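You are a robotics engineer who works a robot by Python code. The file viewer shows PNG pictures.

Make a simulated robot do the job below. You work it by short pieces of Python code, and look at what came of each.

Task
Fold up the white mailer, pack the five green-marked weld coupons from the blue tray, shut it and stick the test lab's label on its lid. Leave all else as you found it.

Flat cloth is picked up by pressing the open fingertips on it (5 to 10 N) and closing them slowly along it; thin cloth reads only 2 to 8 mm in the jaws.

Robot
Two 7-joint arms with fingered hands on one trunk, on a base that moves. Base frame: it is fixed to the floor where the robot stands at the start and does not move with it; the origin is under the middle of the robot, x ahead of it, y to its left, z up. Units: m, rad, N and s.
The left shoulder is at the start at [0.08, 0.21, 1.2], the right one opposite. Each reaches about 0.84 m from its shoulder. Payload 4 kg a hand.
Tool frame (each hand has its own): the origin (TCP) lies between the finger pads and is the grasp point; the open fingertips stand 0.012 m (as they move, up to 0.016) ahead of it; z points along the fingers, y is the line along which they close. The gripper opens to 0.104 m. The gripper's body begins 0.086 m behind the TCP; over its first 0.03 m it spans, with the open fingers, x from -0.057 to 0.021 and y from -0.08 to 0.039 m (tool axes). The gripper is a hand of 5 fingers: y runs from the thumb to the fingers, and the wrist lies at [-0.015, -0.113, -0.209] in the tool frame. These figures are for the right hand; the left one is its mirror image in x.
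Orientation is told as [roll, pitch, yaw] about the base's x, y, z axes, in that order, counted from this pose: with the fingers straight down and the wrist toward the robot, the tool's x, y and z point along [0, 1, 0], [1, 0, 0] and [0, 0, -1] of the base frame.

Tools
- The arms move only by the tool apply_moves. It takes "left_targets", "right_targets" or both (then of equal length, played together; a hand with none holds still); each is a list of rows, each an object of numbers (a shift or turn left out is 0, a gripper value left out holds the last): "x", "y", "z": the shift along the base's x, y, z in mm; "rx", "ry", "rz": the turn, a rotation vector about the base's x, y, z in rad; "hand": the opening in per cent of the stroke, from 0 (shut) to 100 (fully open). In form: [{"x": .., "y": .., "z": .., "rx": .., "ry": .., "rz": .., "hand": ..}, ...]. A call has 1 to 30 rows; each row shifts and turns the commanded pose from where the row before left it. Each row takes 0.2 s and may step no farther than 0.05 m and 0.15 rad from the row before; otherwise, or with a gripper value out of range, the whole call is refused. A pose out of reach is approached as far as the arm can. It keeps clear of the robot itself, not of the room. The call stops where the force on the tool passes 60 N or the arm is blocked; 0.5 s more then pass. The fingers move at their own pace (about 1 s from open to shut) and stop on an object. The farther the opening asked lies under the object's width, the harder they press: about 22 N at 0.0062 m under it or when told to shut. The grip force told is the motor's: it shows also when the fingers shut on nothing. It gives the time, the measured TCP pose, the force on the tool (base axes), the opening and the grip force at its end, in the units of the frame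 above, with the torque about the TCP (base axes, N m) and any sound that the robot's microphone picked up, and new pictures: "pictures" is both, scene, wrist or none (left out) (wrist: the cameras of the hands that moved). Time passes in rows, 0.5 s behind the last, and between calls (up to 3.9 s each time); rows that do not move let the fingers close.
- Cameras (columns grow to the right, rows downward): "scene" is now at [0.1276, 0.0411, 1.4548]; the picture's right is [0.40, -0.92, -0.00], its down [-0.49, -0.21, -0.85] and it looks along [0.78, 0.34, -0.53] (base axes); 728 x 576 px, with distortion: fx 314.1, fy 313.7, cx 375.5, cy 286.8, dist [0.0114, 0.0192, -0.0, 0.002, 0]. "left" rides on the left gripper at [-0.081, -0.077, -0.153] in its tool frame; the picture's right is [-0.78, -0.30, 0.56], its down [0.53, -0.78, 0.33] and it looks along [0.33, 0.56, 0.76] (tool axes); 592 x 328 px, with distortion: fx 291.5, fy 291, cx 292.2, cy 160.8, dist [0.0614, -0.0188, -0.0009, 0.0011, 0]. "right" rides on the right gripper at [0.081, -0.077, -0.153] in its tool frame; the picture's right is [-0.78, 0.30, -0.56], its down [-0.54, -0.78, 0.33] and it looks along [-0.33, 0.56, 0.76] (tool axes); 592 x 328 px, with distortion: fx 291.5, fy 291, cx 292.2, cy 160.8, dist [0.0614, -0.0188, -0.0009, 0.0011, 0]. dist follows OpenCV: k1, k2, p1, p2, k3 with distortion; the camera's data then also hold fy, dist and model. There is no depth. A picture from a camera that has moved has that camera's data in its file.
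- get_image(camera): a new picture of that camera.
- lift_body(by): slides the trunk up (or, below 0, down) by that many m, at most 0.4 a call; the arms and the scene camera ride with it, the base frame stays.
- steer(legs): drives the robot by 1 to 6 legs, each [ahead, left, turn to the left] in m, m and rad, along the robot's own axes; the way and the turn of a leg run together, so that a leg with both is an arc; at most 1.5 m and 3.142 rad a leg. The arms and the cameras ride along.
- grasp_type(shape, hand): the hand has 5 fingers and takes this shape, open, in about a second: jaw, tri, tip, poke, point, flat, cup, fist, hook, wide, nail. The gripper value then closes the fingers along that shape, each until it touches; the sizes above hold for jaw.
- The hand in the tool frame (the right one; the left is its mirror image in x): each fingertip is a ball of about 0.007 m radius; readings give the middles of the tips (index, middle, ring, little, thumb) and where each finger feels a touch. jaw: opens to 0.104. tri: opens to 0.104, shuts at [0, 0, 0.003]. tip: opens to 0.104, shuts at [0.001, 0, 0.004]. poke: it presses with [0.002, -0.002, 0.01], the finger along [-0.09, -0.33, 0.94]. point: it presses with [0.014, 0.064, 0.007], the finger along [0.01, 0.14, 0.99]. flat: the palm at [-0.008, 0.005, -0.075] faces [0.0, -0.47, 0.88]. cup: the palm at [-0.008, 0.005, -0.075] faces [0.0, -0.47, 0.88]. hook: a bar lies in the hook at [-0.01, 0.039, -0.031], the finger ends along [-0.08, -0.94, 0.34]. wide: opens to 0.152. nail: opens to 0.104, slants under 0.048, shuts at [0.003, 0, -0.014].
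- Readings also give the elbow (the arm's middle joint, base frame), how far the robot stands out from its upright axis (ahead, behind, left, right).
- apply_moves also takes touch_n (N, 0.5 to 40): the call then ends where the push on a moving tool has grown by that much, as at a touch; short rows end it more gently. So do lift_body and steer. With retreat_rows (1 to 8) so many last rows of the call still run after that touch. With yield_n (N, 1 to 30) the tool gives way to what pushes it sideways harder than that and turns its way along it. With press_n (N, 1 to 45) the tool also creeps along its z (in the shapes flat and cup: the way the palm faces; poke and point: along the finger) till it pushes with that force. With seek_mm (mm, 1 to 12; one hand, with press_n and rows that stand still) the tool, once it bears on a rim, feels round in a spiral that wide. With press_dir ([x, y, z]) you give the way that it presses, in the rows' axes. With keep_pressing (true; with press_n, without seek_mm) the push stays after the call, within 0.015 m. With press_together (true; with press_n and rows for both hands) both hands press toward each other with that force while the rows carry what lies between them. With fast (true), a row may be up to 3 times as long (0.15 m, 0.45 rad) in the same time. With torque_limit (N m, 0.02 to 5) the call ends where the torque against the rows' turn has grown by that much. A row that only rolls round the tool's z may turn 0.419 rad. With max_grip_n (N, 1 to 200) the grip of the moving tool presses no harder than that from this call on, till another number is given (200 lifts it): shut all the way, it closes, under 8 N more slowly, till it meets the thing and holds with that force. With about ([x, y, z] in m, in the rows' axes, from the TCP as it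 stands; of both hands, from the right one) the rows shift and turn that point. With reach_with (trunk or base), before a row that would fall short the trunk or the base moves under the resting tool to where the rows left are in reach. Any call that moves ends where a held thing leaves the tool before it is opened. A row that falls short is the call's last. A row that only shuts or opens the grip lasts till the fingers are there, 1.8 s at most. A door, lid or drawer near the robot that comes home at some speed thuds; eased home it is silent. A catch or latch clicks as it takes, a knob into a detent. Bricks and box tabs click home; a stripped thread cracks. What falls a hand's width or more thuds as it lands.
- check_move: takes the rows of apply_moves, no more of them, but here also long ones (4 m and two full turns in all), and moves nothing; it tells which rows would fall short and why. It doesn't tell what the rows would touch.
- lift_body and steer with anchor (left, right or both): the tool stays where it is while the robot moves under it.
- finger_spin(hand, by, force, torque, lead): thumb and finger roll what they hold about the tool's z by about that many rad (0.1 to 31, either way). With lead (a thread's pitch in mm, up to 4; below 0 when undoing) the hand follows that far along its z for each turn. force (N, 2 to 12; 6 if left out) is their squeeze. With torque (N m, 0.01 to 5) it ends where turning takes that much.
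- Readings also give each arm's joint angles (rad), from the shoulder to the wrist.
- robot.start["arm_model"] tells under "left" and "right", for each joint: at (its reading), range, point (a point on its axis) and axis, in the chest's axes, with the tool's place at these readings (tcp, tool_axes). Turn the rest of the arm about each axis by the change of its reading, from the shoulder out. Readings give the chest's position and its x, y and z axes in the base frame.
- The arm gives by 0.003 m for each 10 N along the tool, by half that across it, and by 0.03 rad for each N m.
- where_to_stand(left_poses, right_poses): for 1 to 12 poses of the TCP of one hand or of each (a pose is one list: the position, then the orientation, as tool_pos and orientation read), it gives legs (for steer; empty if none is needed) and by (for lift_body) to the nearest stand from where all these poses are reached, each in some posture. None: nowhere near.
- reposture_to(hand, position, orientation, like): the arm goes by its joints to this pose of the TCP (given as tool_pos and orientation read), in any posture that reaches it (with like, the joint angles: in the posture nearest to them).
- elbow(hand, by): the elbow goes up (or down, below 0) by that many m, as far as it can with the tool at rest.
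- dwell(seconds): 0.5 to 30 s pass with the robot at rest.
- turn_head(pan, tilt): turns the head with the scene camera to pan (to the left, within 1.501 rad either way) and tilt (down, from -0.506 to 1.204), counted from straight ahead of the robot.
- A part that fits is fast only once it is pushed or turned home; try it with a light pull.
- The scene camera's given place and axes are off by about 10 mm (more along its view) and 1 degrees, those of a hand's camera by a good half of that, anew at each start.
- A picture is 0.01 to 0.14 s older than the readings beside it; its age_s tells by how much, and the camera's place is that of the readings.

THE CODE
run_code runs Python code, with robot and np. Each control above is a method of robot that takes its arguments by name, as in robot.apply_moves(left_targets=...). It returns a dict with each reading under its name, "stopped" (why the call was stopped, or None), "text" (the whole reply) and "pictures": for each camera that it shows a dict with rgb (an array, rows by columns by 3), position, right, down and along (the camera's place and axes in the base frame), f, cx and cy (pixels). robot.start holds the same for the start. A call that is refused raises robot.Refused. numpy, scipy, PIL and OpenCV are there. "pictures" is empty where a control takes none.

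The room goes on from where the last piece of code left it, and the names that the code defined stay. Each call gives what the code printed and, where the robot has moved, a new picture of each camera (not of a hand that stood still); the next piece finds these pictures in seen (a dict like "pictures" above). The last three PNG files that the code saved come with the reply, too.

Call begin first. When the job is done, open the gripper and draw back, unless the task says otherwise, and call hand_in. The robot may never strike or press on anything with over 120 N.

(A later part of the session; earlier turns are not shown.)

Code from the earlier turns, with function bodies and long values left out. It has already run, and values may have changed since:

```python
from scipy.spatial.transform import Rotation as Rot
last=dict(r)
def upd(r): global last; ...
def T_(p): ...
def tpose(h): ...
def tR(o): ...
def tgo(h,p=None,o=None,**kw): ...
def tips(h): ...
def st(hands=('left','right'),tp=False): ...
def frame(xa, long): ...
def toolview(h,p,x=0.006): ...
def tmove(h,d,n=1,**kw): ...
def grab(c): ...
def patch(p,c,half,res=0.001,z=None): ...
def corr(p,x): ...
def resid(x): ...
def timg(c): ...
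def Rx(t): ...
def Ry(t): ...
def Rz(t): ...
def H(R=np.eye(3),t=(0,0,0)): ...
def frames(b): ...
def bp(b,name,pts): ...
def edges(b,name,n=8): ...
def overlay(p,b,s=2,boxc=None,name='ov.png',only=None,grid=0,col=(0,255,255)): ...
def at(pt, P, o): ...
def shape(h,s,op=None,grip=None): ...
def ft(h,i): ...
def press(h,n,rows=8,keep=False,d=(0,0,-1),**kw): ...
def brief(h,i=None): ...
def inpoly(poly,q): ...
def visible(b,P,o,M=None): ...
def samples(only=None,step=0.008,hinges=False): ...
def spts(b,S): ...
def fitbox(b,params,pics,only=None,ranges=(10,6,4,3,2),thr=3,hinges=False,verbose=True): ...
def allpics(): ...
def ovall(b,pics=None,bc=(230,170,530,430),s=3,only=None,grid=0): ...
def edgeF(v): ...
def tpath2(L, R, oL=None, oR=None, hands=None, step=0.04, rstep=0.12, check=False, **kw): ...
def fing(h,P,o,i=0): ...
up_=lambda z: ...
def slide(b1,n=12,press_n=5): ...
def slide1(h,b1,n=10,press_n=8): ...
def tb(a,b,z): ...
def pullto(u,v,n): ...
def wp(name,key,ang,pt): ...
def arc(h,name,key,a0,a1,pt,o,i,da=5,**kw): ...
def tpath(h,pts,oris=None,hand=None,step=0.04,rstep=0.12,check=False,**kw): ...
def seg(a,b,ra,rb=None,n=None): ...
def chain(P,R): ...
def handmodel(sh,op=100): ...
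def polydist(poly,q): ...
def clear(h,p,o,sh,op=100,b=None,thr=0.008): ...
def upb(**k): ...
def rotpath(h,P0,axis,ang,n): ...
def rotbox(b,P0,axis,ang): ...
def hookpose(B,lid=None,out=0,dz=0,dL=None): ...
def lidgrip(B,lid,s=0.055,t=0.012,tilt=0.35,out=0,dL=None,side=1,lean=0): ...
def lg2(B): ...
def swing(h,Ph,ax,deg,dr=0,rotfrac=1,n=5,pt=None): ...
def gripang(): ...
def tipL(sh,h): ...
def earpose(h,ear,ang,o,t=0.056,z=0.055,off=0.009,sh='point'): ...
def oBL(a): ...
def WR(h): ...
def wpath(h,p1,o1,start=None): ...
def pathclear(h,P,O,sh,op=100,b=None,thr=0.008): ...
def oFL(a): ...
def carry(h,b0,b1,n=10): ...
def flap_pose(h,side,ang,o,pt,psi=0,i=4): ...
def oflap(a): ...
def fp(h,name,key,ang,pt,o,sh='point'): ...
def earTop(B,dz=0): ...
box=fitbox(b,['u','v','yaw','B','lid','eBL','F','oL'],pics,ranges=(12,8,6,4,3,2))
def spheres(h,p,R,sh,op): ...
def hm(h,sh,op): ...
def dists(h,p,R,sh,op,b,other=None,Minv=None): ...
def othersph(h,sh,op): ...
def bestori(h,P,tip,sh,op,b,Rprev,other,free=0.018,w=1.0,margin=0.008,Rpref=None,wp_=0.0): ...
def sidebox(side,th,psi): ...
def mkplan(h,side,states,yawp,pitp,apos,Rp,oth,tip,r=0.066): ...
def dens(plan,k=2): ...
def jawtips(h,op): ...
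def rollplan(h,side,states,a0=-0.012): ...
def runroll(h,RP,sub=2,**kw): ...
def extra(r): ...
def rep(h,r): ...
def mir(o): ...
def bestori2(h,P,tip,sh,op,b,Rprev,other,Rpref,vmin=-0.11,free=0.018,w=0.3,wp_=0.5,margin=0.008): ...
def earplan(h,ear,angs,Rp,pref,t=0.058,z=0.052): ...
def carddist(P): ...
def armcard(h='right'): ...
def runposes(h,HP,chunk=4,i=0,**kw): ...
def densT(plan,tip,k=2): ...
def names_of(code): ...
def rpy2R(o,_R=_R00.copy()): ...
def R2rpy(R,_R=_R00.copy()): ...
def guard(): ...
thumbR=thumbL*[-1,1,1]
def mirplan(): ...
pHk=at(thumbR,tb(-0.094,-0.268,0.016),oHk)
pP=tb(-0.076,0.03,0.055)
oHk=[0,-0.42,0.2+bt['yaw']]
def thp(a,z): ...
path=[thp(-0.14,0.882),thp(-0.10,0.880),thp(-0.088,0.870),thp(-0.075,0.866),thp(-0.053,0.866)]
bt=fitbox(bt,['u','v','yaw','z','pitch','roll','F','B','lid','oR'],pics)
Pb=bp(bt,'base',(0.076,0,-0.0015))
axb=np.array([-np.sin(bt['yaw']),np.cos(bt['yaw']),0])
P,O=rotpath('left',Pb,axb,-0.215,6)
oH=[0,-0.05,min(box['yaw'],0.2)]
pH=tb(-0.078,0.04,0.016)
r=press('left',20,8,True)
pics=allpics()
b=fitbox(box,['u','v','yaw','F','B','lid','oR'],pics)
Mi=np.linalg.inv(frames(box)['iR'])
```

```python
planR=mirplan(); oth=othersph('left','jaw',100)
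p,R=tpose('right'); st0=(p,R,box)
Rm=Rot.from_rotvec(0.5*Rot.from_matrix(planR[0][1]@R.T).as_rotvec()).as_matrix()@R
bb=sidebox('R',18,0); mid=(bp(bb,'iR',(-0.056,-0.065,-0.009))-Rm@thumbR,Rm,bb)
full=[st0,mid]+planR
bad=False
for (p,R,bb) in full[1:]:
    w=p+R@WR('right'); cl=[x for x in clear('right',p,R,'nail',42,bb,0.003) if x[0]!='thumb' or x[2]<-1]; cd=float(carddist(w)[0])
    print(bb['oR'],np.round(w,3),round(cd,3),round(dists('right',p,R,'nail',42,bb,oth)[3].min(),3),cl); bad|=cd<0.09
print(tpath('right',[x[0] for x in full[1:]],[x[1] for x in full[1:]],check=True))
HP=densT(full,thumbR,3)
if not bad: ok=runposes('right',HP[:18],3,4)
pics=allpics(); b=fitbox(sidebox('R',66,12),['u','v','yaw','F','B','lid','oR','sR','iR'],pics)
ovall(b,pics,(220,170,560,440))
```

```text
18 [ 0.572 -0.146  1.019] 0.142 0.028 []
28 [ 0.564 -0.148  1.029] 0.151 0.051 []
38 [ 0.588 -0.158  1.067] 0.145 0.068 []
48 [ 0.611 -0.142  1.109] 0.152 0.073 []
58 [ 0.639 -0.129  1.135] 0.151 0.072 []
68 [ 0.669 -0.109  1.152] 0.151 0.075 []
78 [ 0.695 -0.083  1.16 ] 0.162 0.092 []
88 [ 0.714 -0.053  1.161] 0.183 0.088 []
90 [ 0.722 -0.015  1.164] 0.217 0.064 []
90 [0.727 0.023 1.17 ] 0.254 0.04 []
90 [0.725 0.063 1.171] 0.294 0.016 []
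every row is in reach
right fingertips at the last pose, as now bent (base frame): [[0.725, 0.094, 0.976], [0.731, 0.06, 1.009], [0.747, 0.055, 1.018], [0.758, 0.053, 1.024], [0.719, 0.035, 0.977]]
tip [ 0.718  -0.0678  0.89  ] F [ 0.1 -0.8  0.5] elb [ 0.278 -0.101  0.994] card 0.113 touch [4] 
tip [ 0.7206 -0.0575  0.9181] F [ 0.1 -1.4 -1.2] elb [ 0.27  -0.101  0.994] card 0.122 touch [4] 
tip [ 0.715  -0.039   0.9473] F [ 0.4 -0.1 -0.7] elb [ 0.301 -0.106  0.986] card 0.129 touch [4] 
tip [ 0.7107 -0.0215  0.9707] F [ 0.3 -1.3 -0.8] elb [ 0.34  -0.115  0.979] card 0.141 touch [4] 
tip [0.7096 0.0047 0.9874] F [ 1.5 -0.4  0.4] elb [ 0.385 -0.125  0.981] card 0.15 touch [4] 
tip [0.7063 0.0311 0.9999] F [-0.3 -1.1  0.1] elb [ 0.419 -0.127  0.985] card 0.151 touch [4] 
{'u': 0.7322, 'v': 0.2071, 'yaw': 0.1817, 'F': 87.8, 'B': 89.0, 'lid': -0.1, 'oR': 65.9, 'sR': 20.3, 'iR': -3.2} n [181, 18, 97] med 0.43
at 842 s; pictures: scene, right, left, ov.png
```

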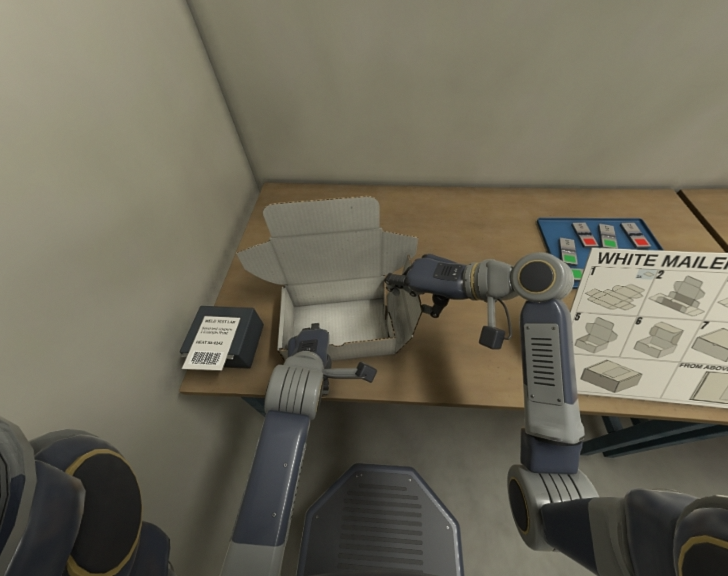

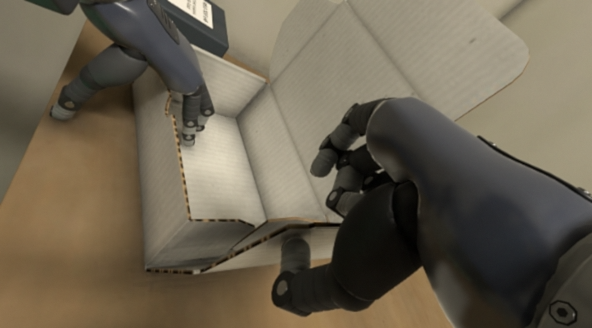

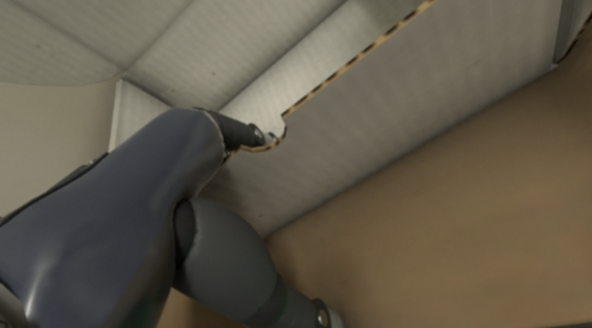

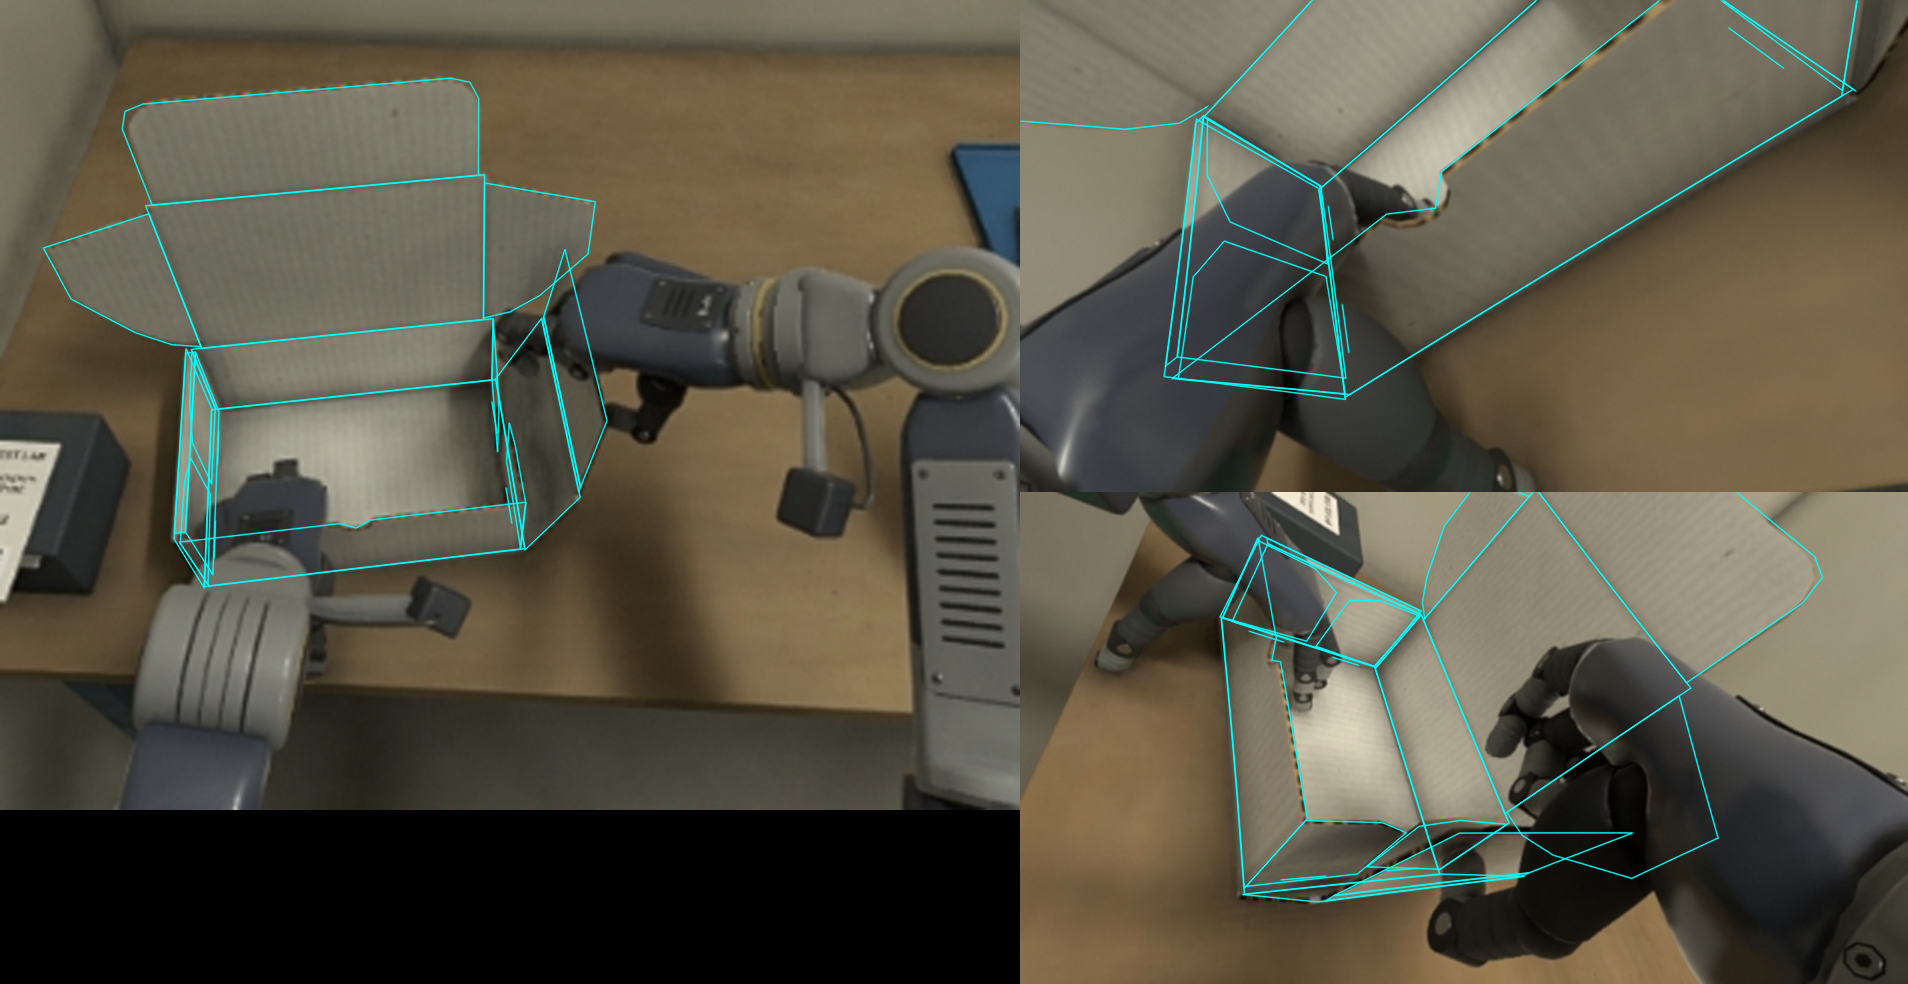

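```python
ok=runposes('right',HP[18:],3,4)
pics=allpics(); b=fitbox(sidebox('R',90,62),['u','v','yaw','F','B','lid','oR','sR','iR'],pics)
if ok:
    rev=[HP[29],HP[26],HP[23],HP[20]]
    tpath('right',[x[0]+[0,0,0.004] for x in rev],[x[1] for x in rev]); brief('right',4)
    tmove('right',[0,-0.02,0.06],2)
pics=allpics(); b=fitbox(dict(b,oR=66,sR=18,iR=18),['u','v','yaw','F','B','lid','oR','sR','iR'],pics)
ovall(b,pics,(220,170,560,440))
```

```text
tip [0.7084 0.0645 1.0072] F [-0.6 -0.2  0.5] elb [ 0.449 -0.125  0.992] card 0.164 touch [4] 
tip [0.7107 0.0909 1.0086] F [ 0.9 -1.2  0. ] elb [ 0.468 -0.121  1.001] card 0.18 touch [4] 
tip [0.7104 0.1181 1.0017] F [ 0.1 -1.7  0.8] elb [ 0.489 -0.112  1.006] card 0.201 touch [4] 
tip [0.7081 0.1346 0.9912] F [ 0.8 -1.2  1.5] elb [ 0.505 -0.103  1.013] card 0.21 touch [4] 
tip [0.7066 0.1429 0.9761] F [ 0.6 -0.5  1.8] elb [ 0.517 -0.099  1.025] card 0.211 touch [4] 
{'u': 0.7299, 'v': 0.2053, 'yaw': 0.1867, 'F': 88.2, 'B': 87.8, 'lid': 0.9, 'oR': 94.9, 'sR': 13.0, 'iR': 46.0} n [149, 17, 64] med 0.28
right p [0.7169 0.0923 1.0102] tip [0.7092 0.0596 1.014 ] F [ 0.1  0.4 -0.1] touch None 
{'u': 0.7319, 'v': 0.2066, 'yaw': 0.1812, 'F': 88.1, 'B': 88.3, 'lid': 0.8, 'oR': 64.4, 'sR': 40.8, 'iR': -10.2} n [176, 14, 117] med 0.45
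at 854 s; pictures: scene, right, ov.png
```

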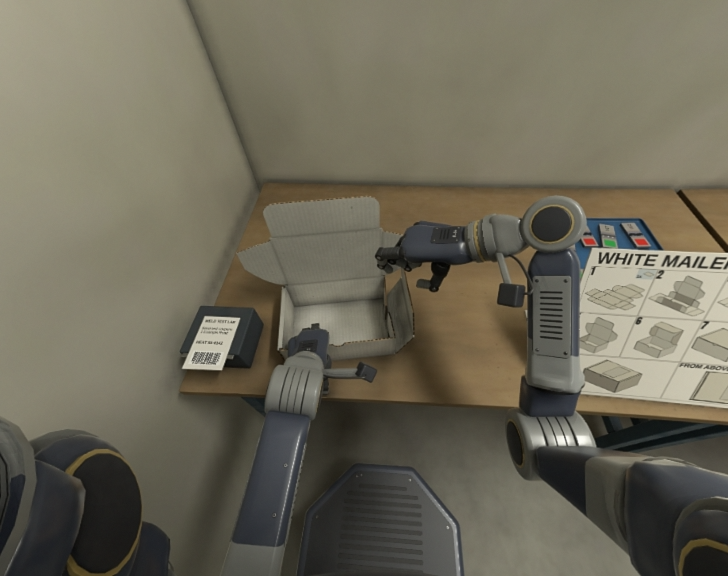

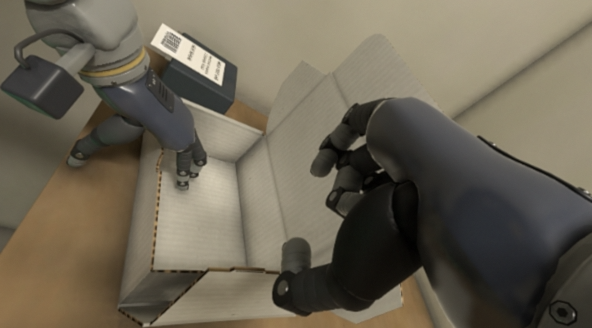

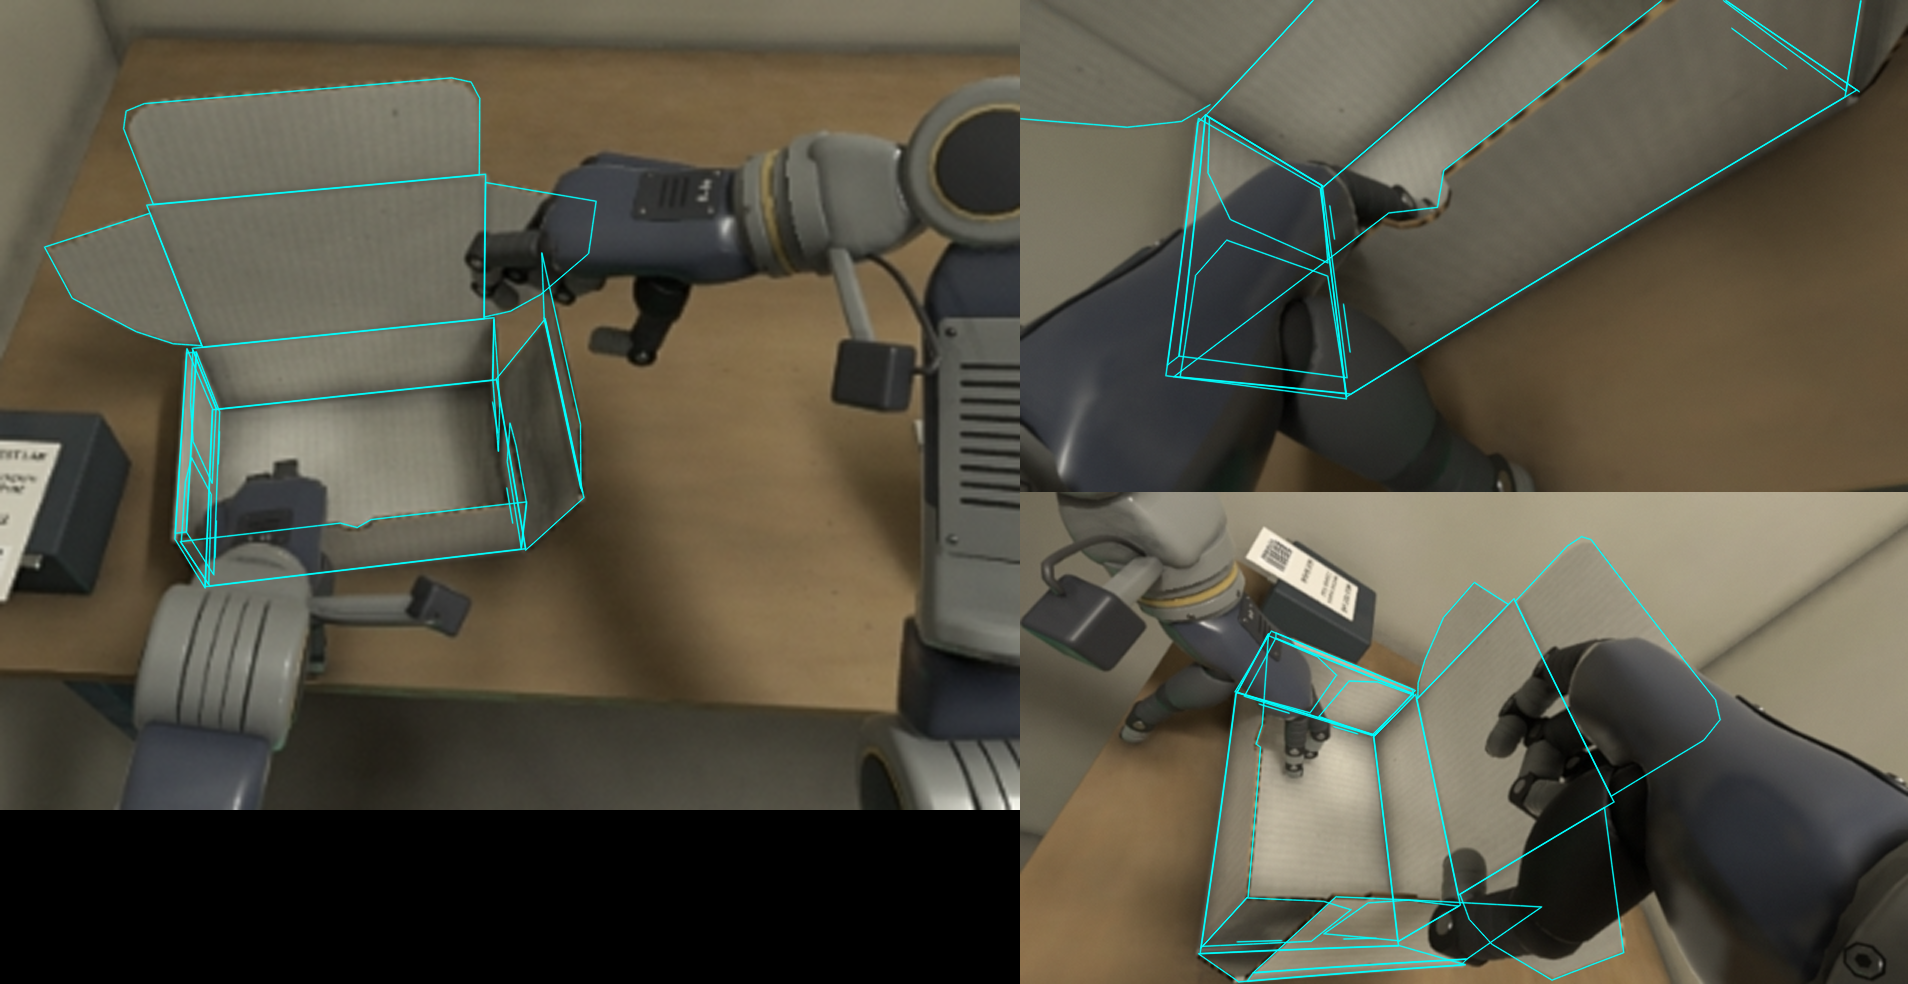

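```python
box.update(b); box.update(u=0.731,v=0.206,yaw=0.181)
S=[(64,31,-0.03,0.062,None,0.012),(73,35,-0.06,0.062,None,0.003),(82,38,-0.12,0.062,None,0.002),(90,40,-0.2,0.062,None,0.001),(91,55,-0.25,0.062,None,0),(91,70,-0.3,0.06,0.02,0),(91,82,-0.35,0.06,0.010,0),(91,94,-0.35,0.06,0.005,0),(90,106,-0.3,0.06,0.003,0),(90,118,-0.22,0.061,0.003,0),(90,130,-0.14,0.063,0.003,0),(90,142,-0.07,0.066,0.002,0),(90,154,-0.02,0.069,0.002,0),(90,165,0,0.072,0.002,0),(90,175,0,0.072,0.002,0)]
RP=rollplan('right','R',S)
oth=othersph('left','jaw',100)
for s_,(p,R,bb,op) in zip(S,RP):
    n,A,db,de=dists('right',p,R,'jaw',op,bb,oth); w=p+R@WR('right')
    print(s_[:2],np.round(p,3),op,'wr',np.round(w,3),'card',round(float(carddist(w)[0]),3),'env',round(de.min(),3),[x for x in clear('right',p,R,'jaw',op,bb,0.001) if x[1]!='iR' or x[2]<-1])
P,O=wpath('right',RP[0][0]+[0,0,0.05],RP[0][1])
print(pathclear('right',P,O,'jaw',100))
print(tpath('right',P+[x[0] for x in RP],O+[x[1] for x in RP],check=True))
```

```text
(64, 31) [ 0.76  -0.02   0.999] 100.0 wr [ 0.796 -0.135  1.205] card 0.129 env 0.068 []
(73, 35) [0.754 0.016 1.001] 100.0 wr [ 0.791 -0.105  1.203] card 0.149 env 0.089 []
(82, 38) [0.749 0.043 0.997] 100.0 wr [ 0.788 -0.089  1.191] card 0.155 env 0.094 []
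(90, 40) [0.744 0.067 0.987] 100.0 wr [ 0.786 -0.08   1.17 ] card 0.154 env 0.092 []
(91, 55) [0.741 0.083 0.972] 100.0 wr [ 0.785 -0.073  1.147] card 0.155 env 0.078 []
(91, 70) [0.737 0.105 0.959] 73.0 wr [ 0.783 -0.059  1.125] card 0.165 env 0.067 []
(91, 82) [0.736 0.112 0.945] 70.0 wr [ 0.783 -0.06   1.102] card 0.165 env 0.06 []
(91, 94) [0.735 0.116 0.932] 67.0 wr [ 0.782 -0.056  1.09 ] card 0.169 env 0.056 []
(90, 106) [0.735 0.116 0.923] 62.0 wr [ 0.78  -0.048  1.089] card 0.178 env 0.053 []
(90, 118) [0.735 0.116 0.913] 59.0 wr [ 0.778 -0.035  1.092] card 0.19 env 0.046 []
(90, 130) [0.736 0.114 0.903] 54.0 wr [ 0.776 -0.022  1.094] card 0.202 env 0.039 []
(90, 142) [0.736 0.112 0.892] 47.0 wr [ 0.774 -0.011  1.093] card 0.213 env 0.031 [('thumb', 'oR', 0)]
(90, 154) [0.737 0.108 0.882] 38.0 wr [ 0.773 -0.005  1.088] card 0.219 env 0.021 [('thumb', 'oR', 0)]
(90, 165) [0.738 0.102 0.873] 28.0 wr [ 0.773 -0.006  1.082] card 0.218 env 0.012 [('thumb', 'oR', 1)]
(90, 175) [0.739 0.096 0.868] 16.0 wr [ 0.774 -0.012  1.077] card 0.213 env 0.007 [('thumb', 'oR', 0)]
{}
every row is in reach
right fingertips at the last pose, as now bent (base frame): [[0.74, 0.011, 0.883], [0.751, -0.022, 0.916], [0.767, -0.025, 0.925], [0.778, -0.025, 0.931], [0.742, -0.048, 0.884]]
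at 856 s; pictures: scene
```

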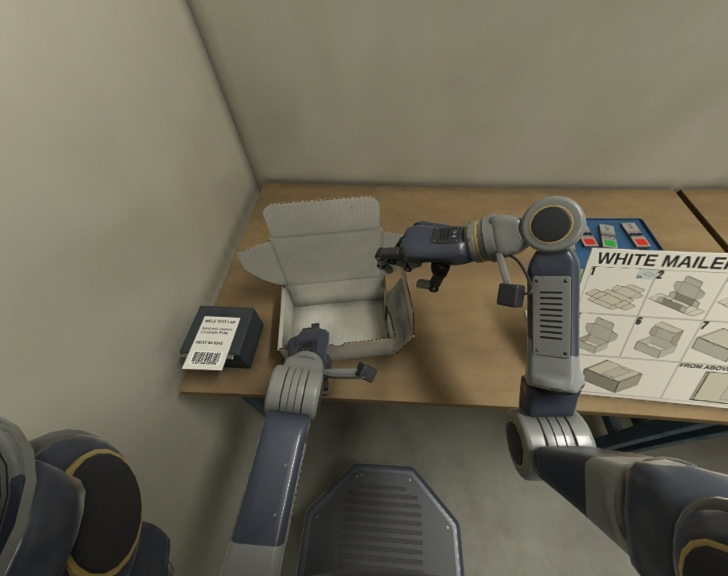

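```python
tmove('right',[0,-0.01,0.012],1)
shape('right','jaw',100,200)
upd(robot.apply_moves(right_targets=[{}],max_grip_n=6))
P,O=wpath('right',RP[0][0]+[0,0,0.05],RP[0][1]); ok=runposes('right',list(zip(P,O)),3,1)
if ok:
    runroll('right',RP[:1],3); print(armcard())
    runroll('right',RP[1:4])
    runroll('right',RP[4:6])
    runroll('right',RP[6:8])
pics=allpics()
b=fitbox(RP[7][2],['u','v','yaw','F','B','oR','sR','iR'],pics)
ovall(b,pics,(290,240,460,400),6)
```

```text
tip [0.7469 0.0857 1.0672] F [ 0.1  0.3 -0.2] elb [ 0.532 -0.156  1.034] card 0.136 touch [] 
tip [0.7615 0.04   1.0511] F [ 0.2 -0.4  0.2] elb [ 0.566 -0.207  1.078] card 0.108 touch [] 
mid [0.7615 0.0407 0.998 ] thumb [ 0.77   -0.0778  0.9968] F [ 0.6 -0.4  0.1] w 0.098 g 0.1 touch [] None []
0.088
mid [0.7447 0.126  0.9954] thumb [0.7538 0.0105 0.9747] F [-0.3 -0.5 -0.4] w 0.0979 g 0.0 touch [1] None []
mid [0.7371 0.1539 0.9663] thumb [0.7431 0.0631 0.9401] F [-0.   0.8  2.7] w 0.0763 g 0.0 touch [1] None []
mid [0.7393 0.1589 0.9441] thumb [0.7439 0.0763 0.9143] F [-0.5  0.   1.6] w 0.0713 g 0.1 touch [1] None []
{'u': 0.7307, 'v': 0.2051, 'yaw': 0.1832, 'F': 88.5, 'B': 88.0, 'oR': 93.5, 'sR': 70.3, 'iR': 16.9} n [162, 24, 107] med 0.43
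at 869 s; pictures: scene, right, ov.png
```

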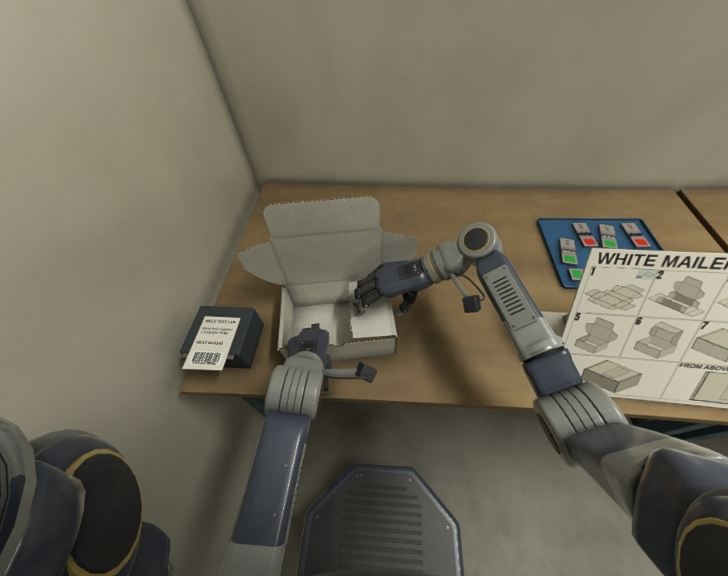

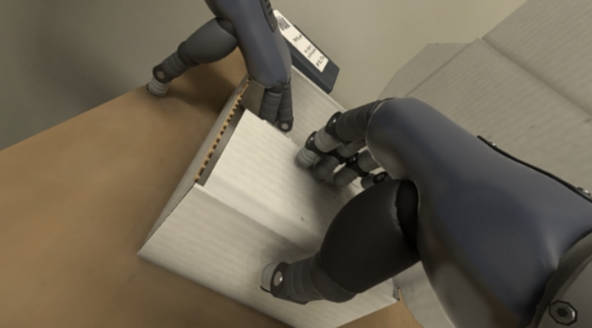

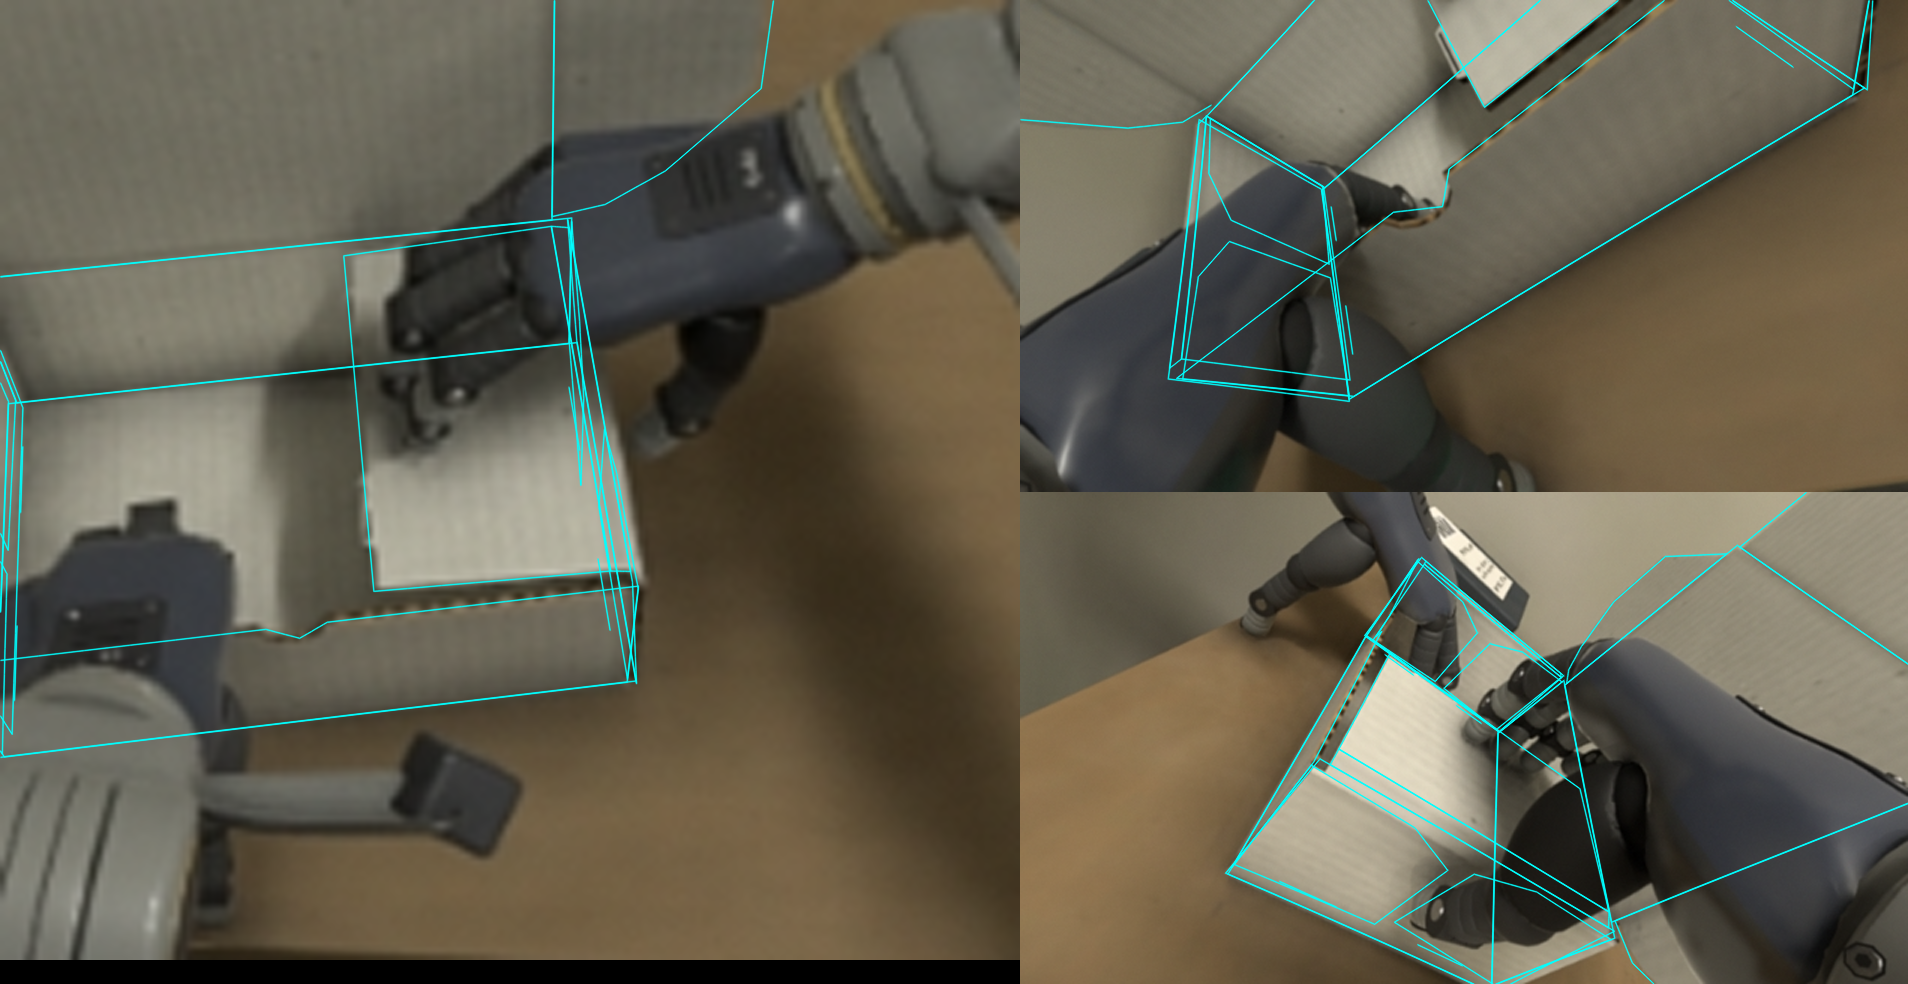

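```python
for k in (8,9,10,11,12,13):
    r=runroll('right',RP[k:k+1],max_grip_n=5 if k<13 else 8)
    if r['stopped'] or np.linalg.norm(r['right_contact_force'])>10: break
print(k)
pics=allpics()
ovall(None,pics,(290,240,460,400),6)
```

```text
mid [0.7398 0.1571 0.9299] thumb [0.7424 0.0797 0.9077] F [-0.6 -0.4  1.2] w 0.0663 g 0.0 touch [1] None []
mid [0.7414 0.1541 0.92  ] thumb [0.7428 0.0801 0.9043] F [0.5 0.3 1.3] w 0.0614 g 0.0 touch [0, 1] None []
mid [0.7388 0.1516 0.9038] thumb [0.7407 0.0816 0.8948] F [ 0.2 -0.9  1.5] w 0.0554 g 2.6 touch [0, 4] None []
mid [0.7395 0.145  0.8911] thumb [0.74   0.0816 0.8874] F [-0.8 -1.8  3.1] w 0.0471 g 2.9 touch [0, 1, 4] None []
mid [0.7443 0.1359 0.8786] thumb [0.7429 0.0818 0.8786] F [-0.4 -0.4  2.5] w 0.042 g 5.2 touch [0, 1, 4] None []
mid [0.7441 0.1265 0.8695] thumb [0.74   0.0829 0.8712] F [0.1 0.2 7. ] w 0.031 g 8.0 touch [0, 1, 4] None []
13
at 877 s; pictures: scene, right, ov.png
```

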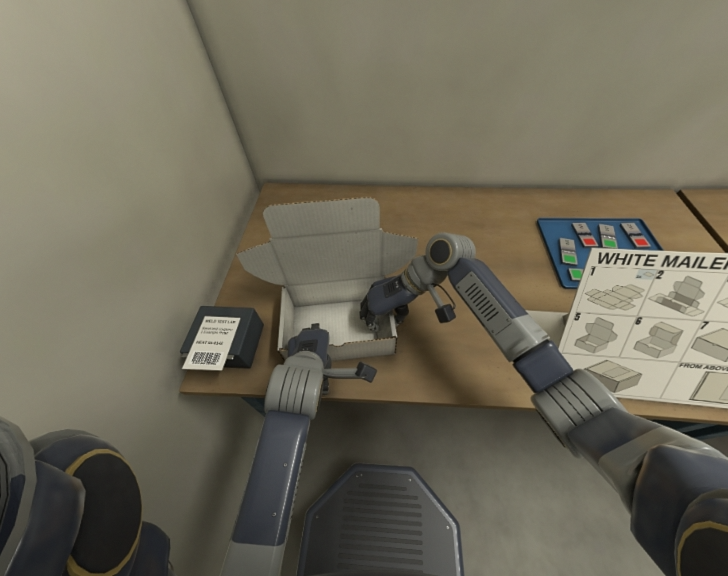

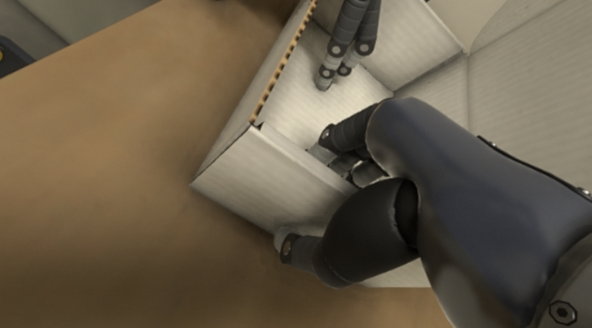

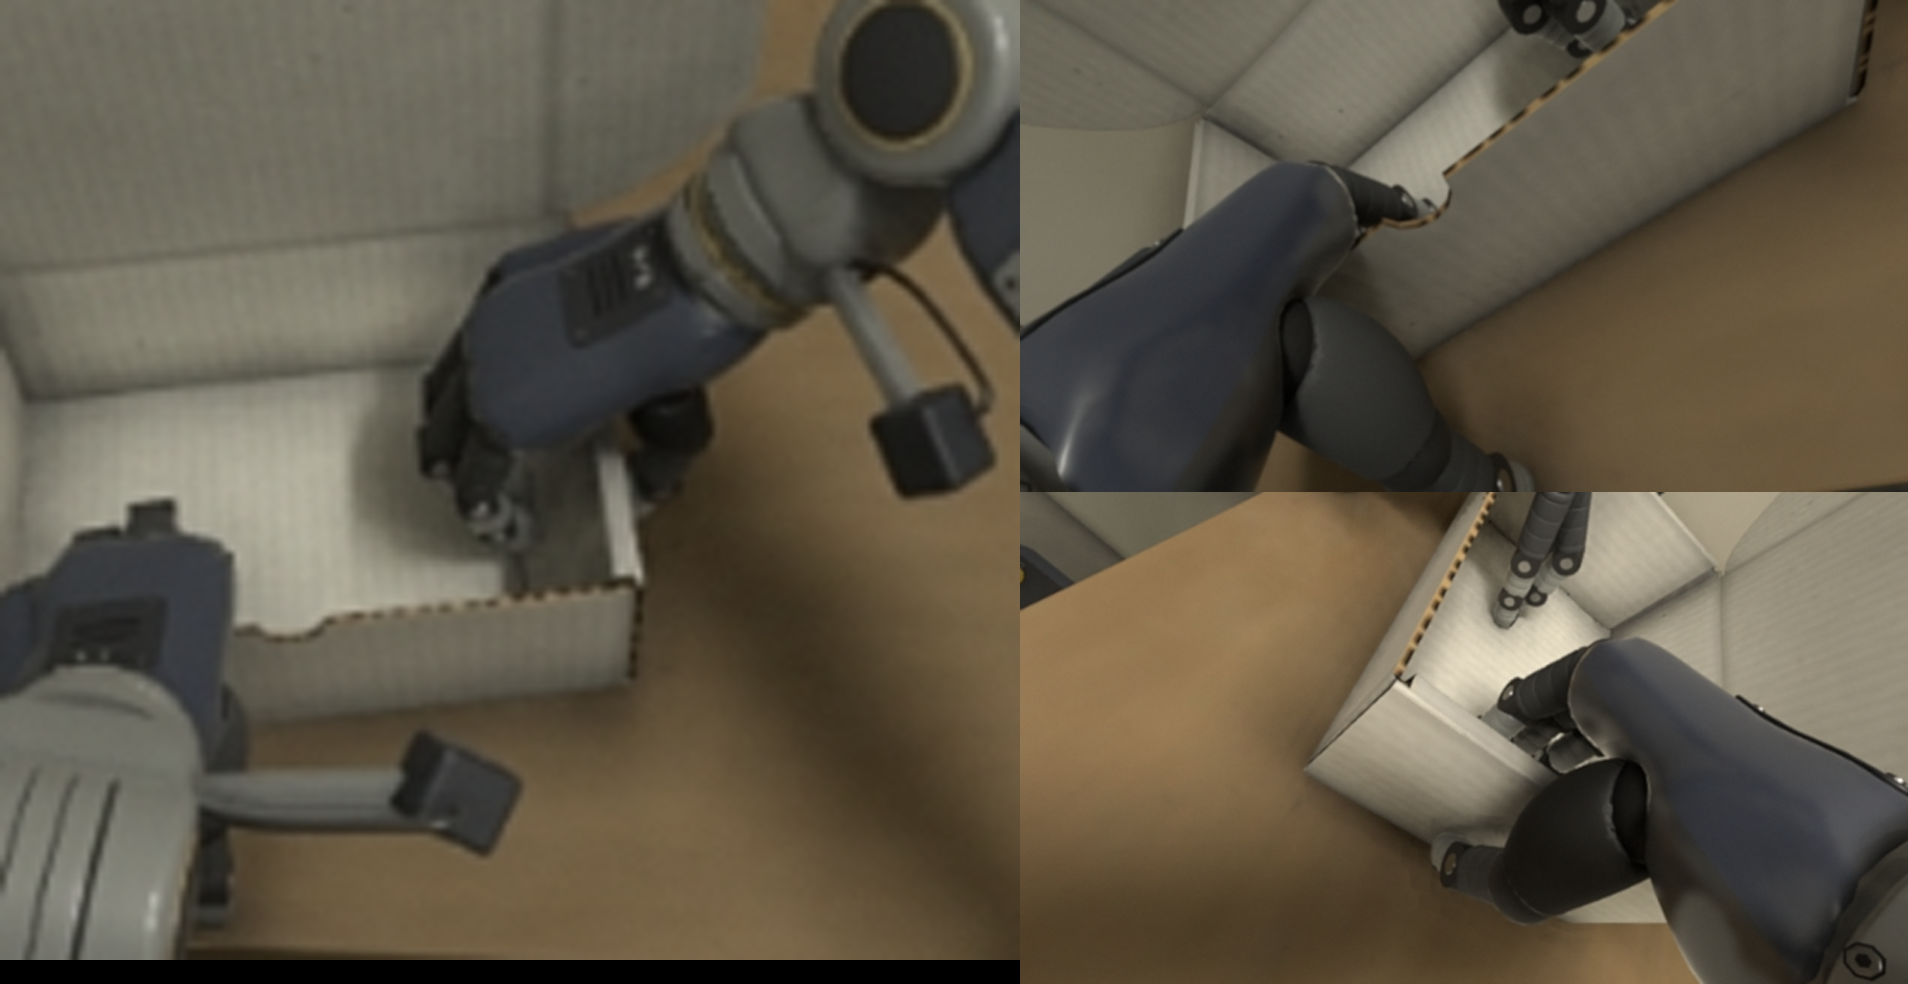

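```python
bax=frames(box)['base'][:3,1]
r=tmove('right',-bax*0.002+[0,0,-0.003],2); rep('right',r)
r=tmove('right',[0,0,0.001],1); rep('right',r)
r=upd(robot.apply_moves(right_targets=[{'hand':0}]+[{}]*3,max_grip_n=14)); rep('right',r)
r=tmove('right',-bax*0.003,1); rep('right',r)
r=upd(robot.apply_moves(right_targets=[{'hand':0}]+[{}]*3,max_grip_n=200)); rep('right',r)
for i in range(8):
    F=T_(r['right_contact_force'])
    if F@bax>5 or (r['right_width']<0.0095 and F@bax>-1): break
    r=tmove('right',-bax*0.003+[0,0,np.clip(F[2]*0.0004,-0.001,0.0015)],1); rep('right',r)
pics=allpics()
ovall(None,pics,(290,240,460,400),6)
```

```text
right w 0.0292 g 0.2 F [ 0.5  3.  -0.1] p [0.7358 0.1023 0.8704] tips [0.7429 0.1268 0.8665 0.7396 0.0807 0.8672] stopped in row 2 (right hand): the held thing left the tool; the commanded pose is now the measured one {'stopped in row 2 (right hand)': 'the held thing left the tool; the commanded pose is now the measured one'}
right w 0.0275 g 0.1 F [-0.7  4.2 -0.5] p [0.7357 0.1022 0.8709] tips [0.7428 0.1257 0.8675 0.7395 0.0806 0.8677]  
right w 0.0246 g 13.7 F [-0.  -1.1  0.5] p [0.7372 0.1023 0.8713] tips [0.7446 0.1234 0.8684 0.7404 0.0839 0.8683]  
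right w 0.0241 g 14.0 F [-1.1  1.9 -0.1] p [0.7383 0.1002 0.8719] tips [0.7456 0.1212 0.869  0.7414 0.0837 0.8708]  
right w 0.0183 g 21.8 F [ 0.7 -2.3 -0.3] p [0.7397 0.0964 0.8709] tips [0.7476 0.1127 0.8688 0.7429 0.0836 0.8685]  
right w 0.0142 g 21.9 F [-0.2 -3.4 -2. ] p [0.7377 0.0948 0.8713] tips [0.7454 0.1101 0.8683 0.7393 0.0847 0.8703]  
right w 0.0089 g 21.7 F [-0.2  0.9 -0.4] p [0.7398 0.0913 0.8709] tips [0.7481 0.104  0.8679 0.741  0.0833 0.8705]
at 887 s; pictures: scene, right, ov.png
```

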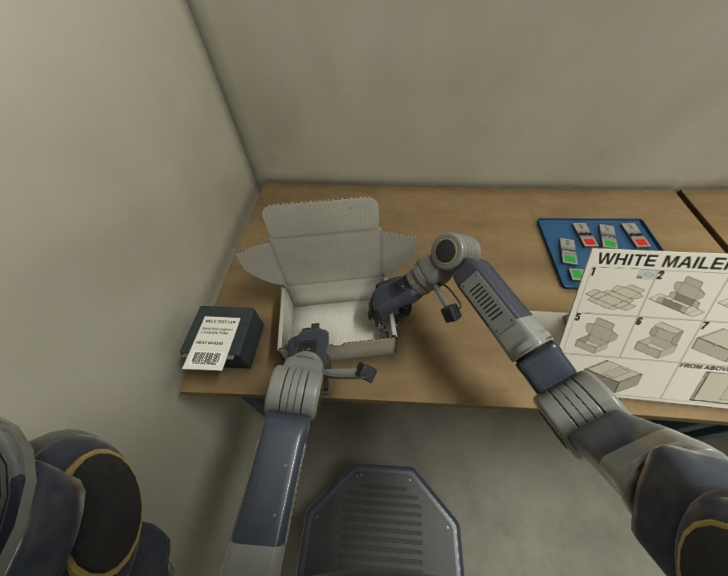

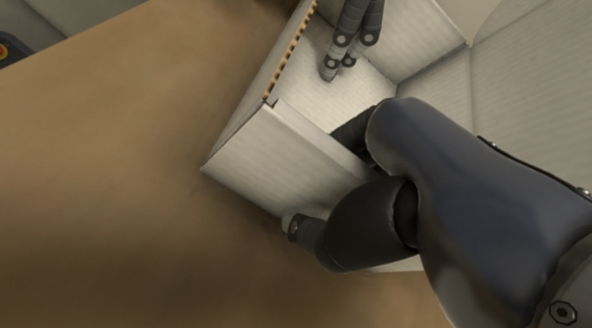

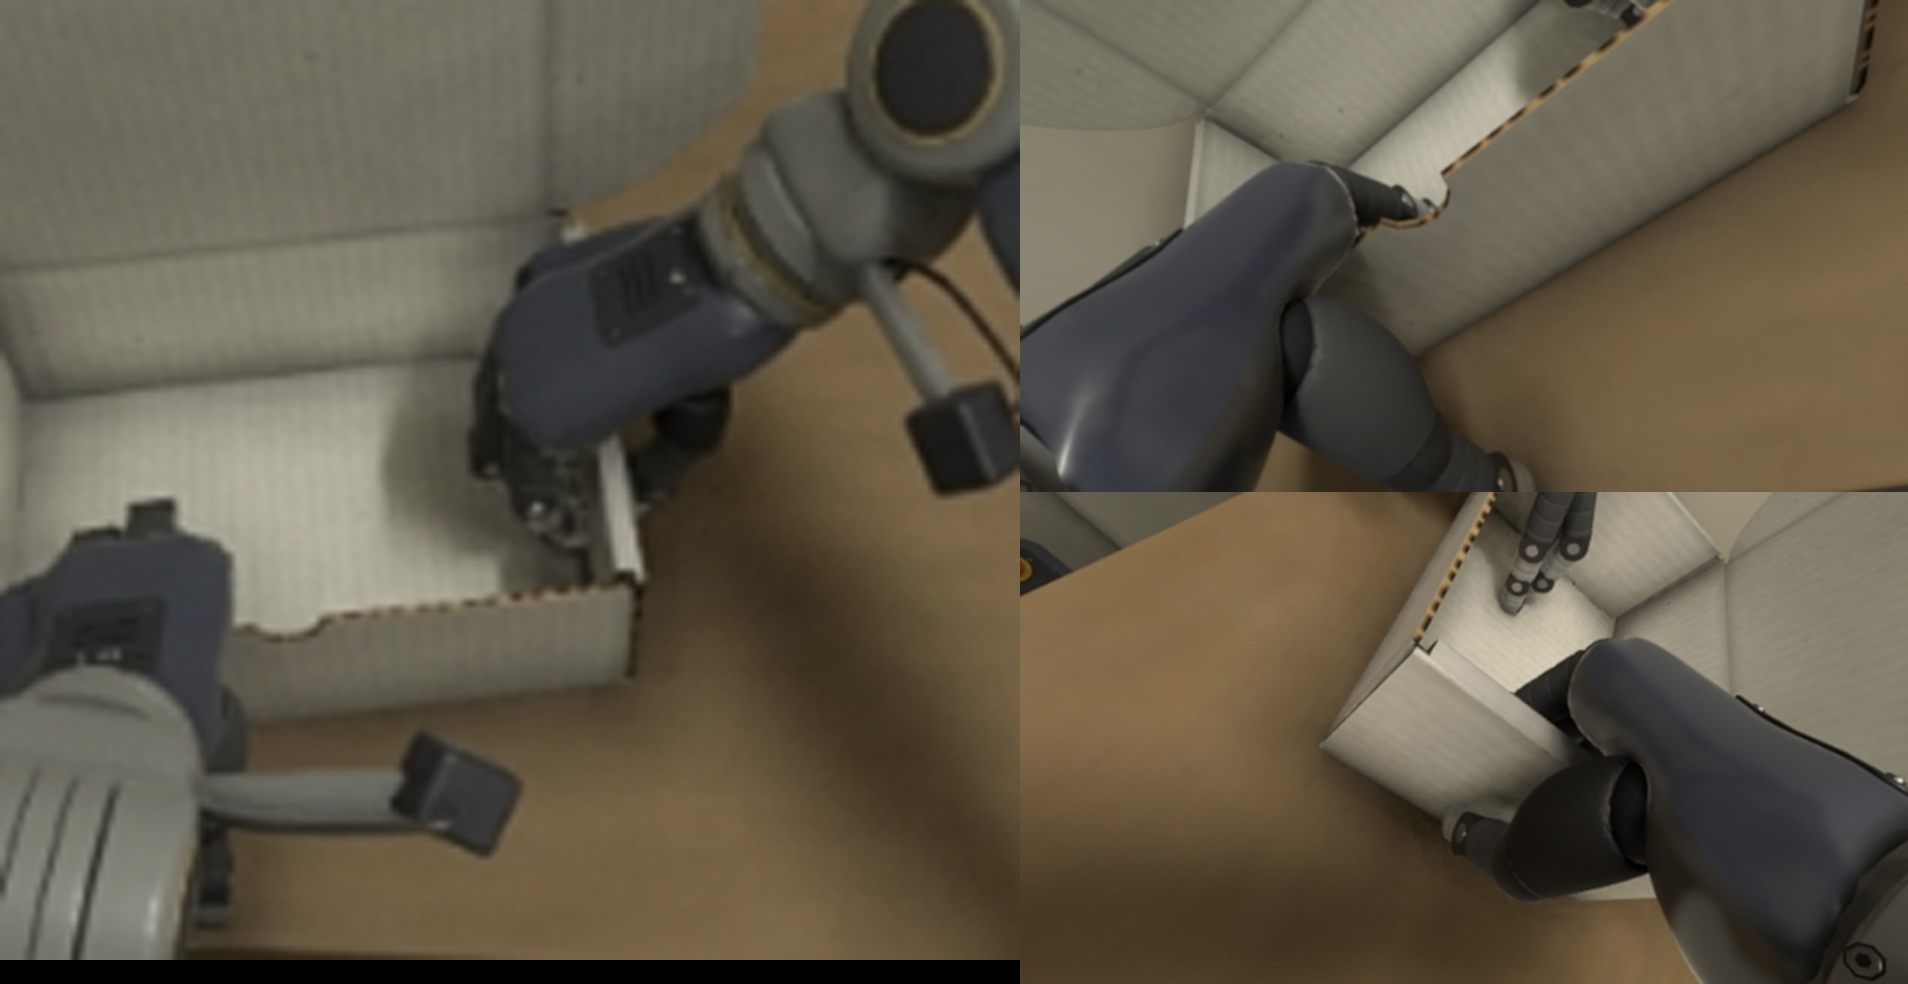

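```python
r=tmove('right',-bax*0.003,1); rep('right',r)
r=tmove('right',-bax*0.002,1); rep('right',r)
r=tmove('right',bax*0.004,1); rep('right',r)
r=upd(robot.apply_moves(right_targets=[{'hand':45}]+[{}]*3)); rep('right',r)
r=tmove('right',[0,0,0.10],4); rep('right',r)
r=tmove('right',[-0.03,-0.02,0.05],2); rep('right',r)
pics=allpics()
b=fitbox(upb(oR=90,sR=90,iR=90,eFR=90,eBR=90),['u','v','yaw','F','B','lid','oR'],pics)
ovall(b,pics,(270,240,440,400),6)
```

```text
right w 0.0073 g 21.9 F [-1.7  3.9 -0.4] p [0.7401 0.091  0.8727] tips [0.7487 0.104  0.8695 0.7414 0.0831 0.8709]  
right w 0.0073 g 21.7 F [-1.5  5.7 -1.4] p [0.7403 0.0891 0.8726] tips [0.7489 0.1021 0.8694 0.7416 0.0812 0.8708]  
right w 0.0076 g 21.8 F [ 0.   0.4 -0.5] p [0.741  0.0919 0.8712] tips [0.749  0.1028 0.8692 0.7425 0.0828 0.8693]  
right w 0.0464 g 0.1 F [0.5 0.3 0.3] p [0.7408 0.0921 0.8717] tips [0.7461 0.124  0.8676 0.7472 0.0623 0.8689]  {'heard': 'click, click'}
right w 0.0464 g 0.0 F [-0.4 -1.   0.4] p [0.7405 0.0923 0.9702] tips [0.7457 0.1242 0.9661 0.7468 0.0626 0.9674]  
right w 0.0464 g 0.0 F [-0.1 -0.4 -0.6] p [0.7118 0.0698 1.0211] tips [0.7172 0.1017 1.017  0.718  0.04   1.0184]  
{'u': 0.7312, 'v': 0.2046, 'yaw': 0.1898, 'F': 88.5, 'B': 88.3, 'lid': 1.0, 'oR': 96.4} n [144, 11, 85] med 0.5
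at 897 s; pictures: scene, right, ov.png
```

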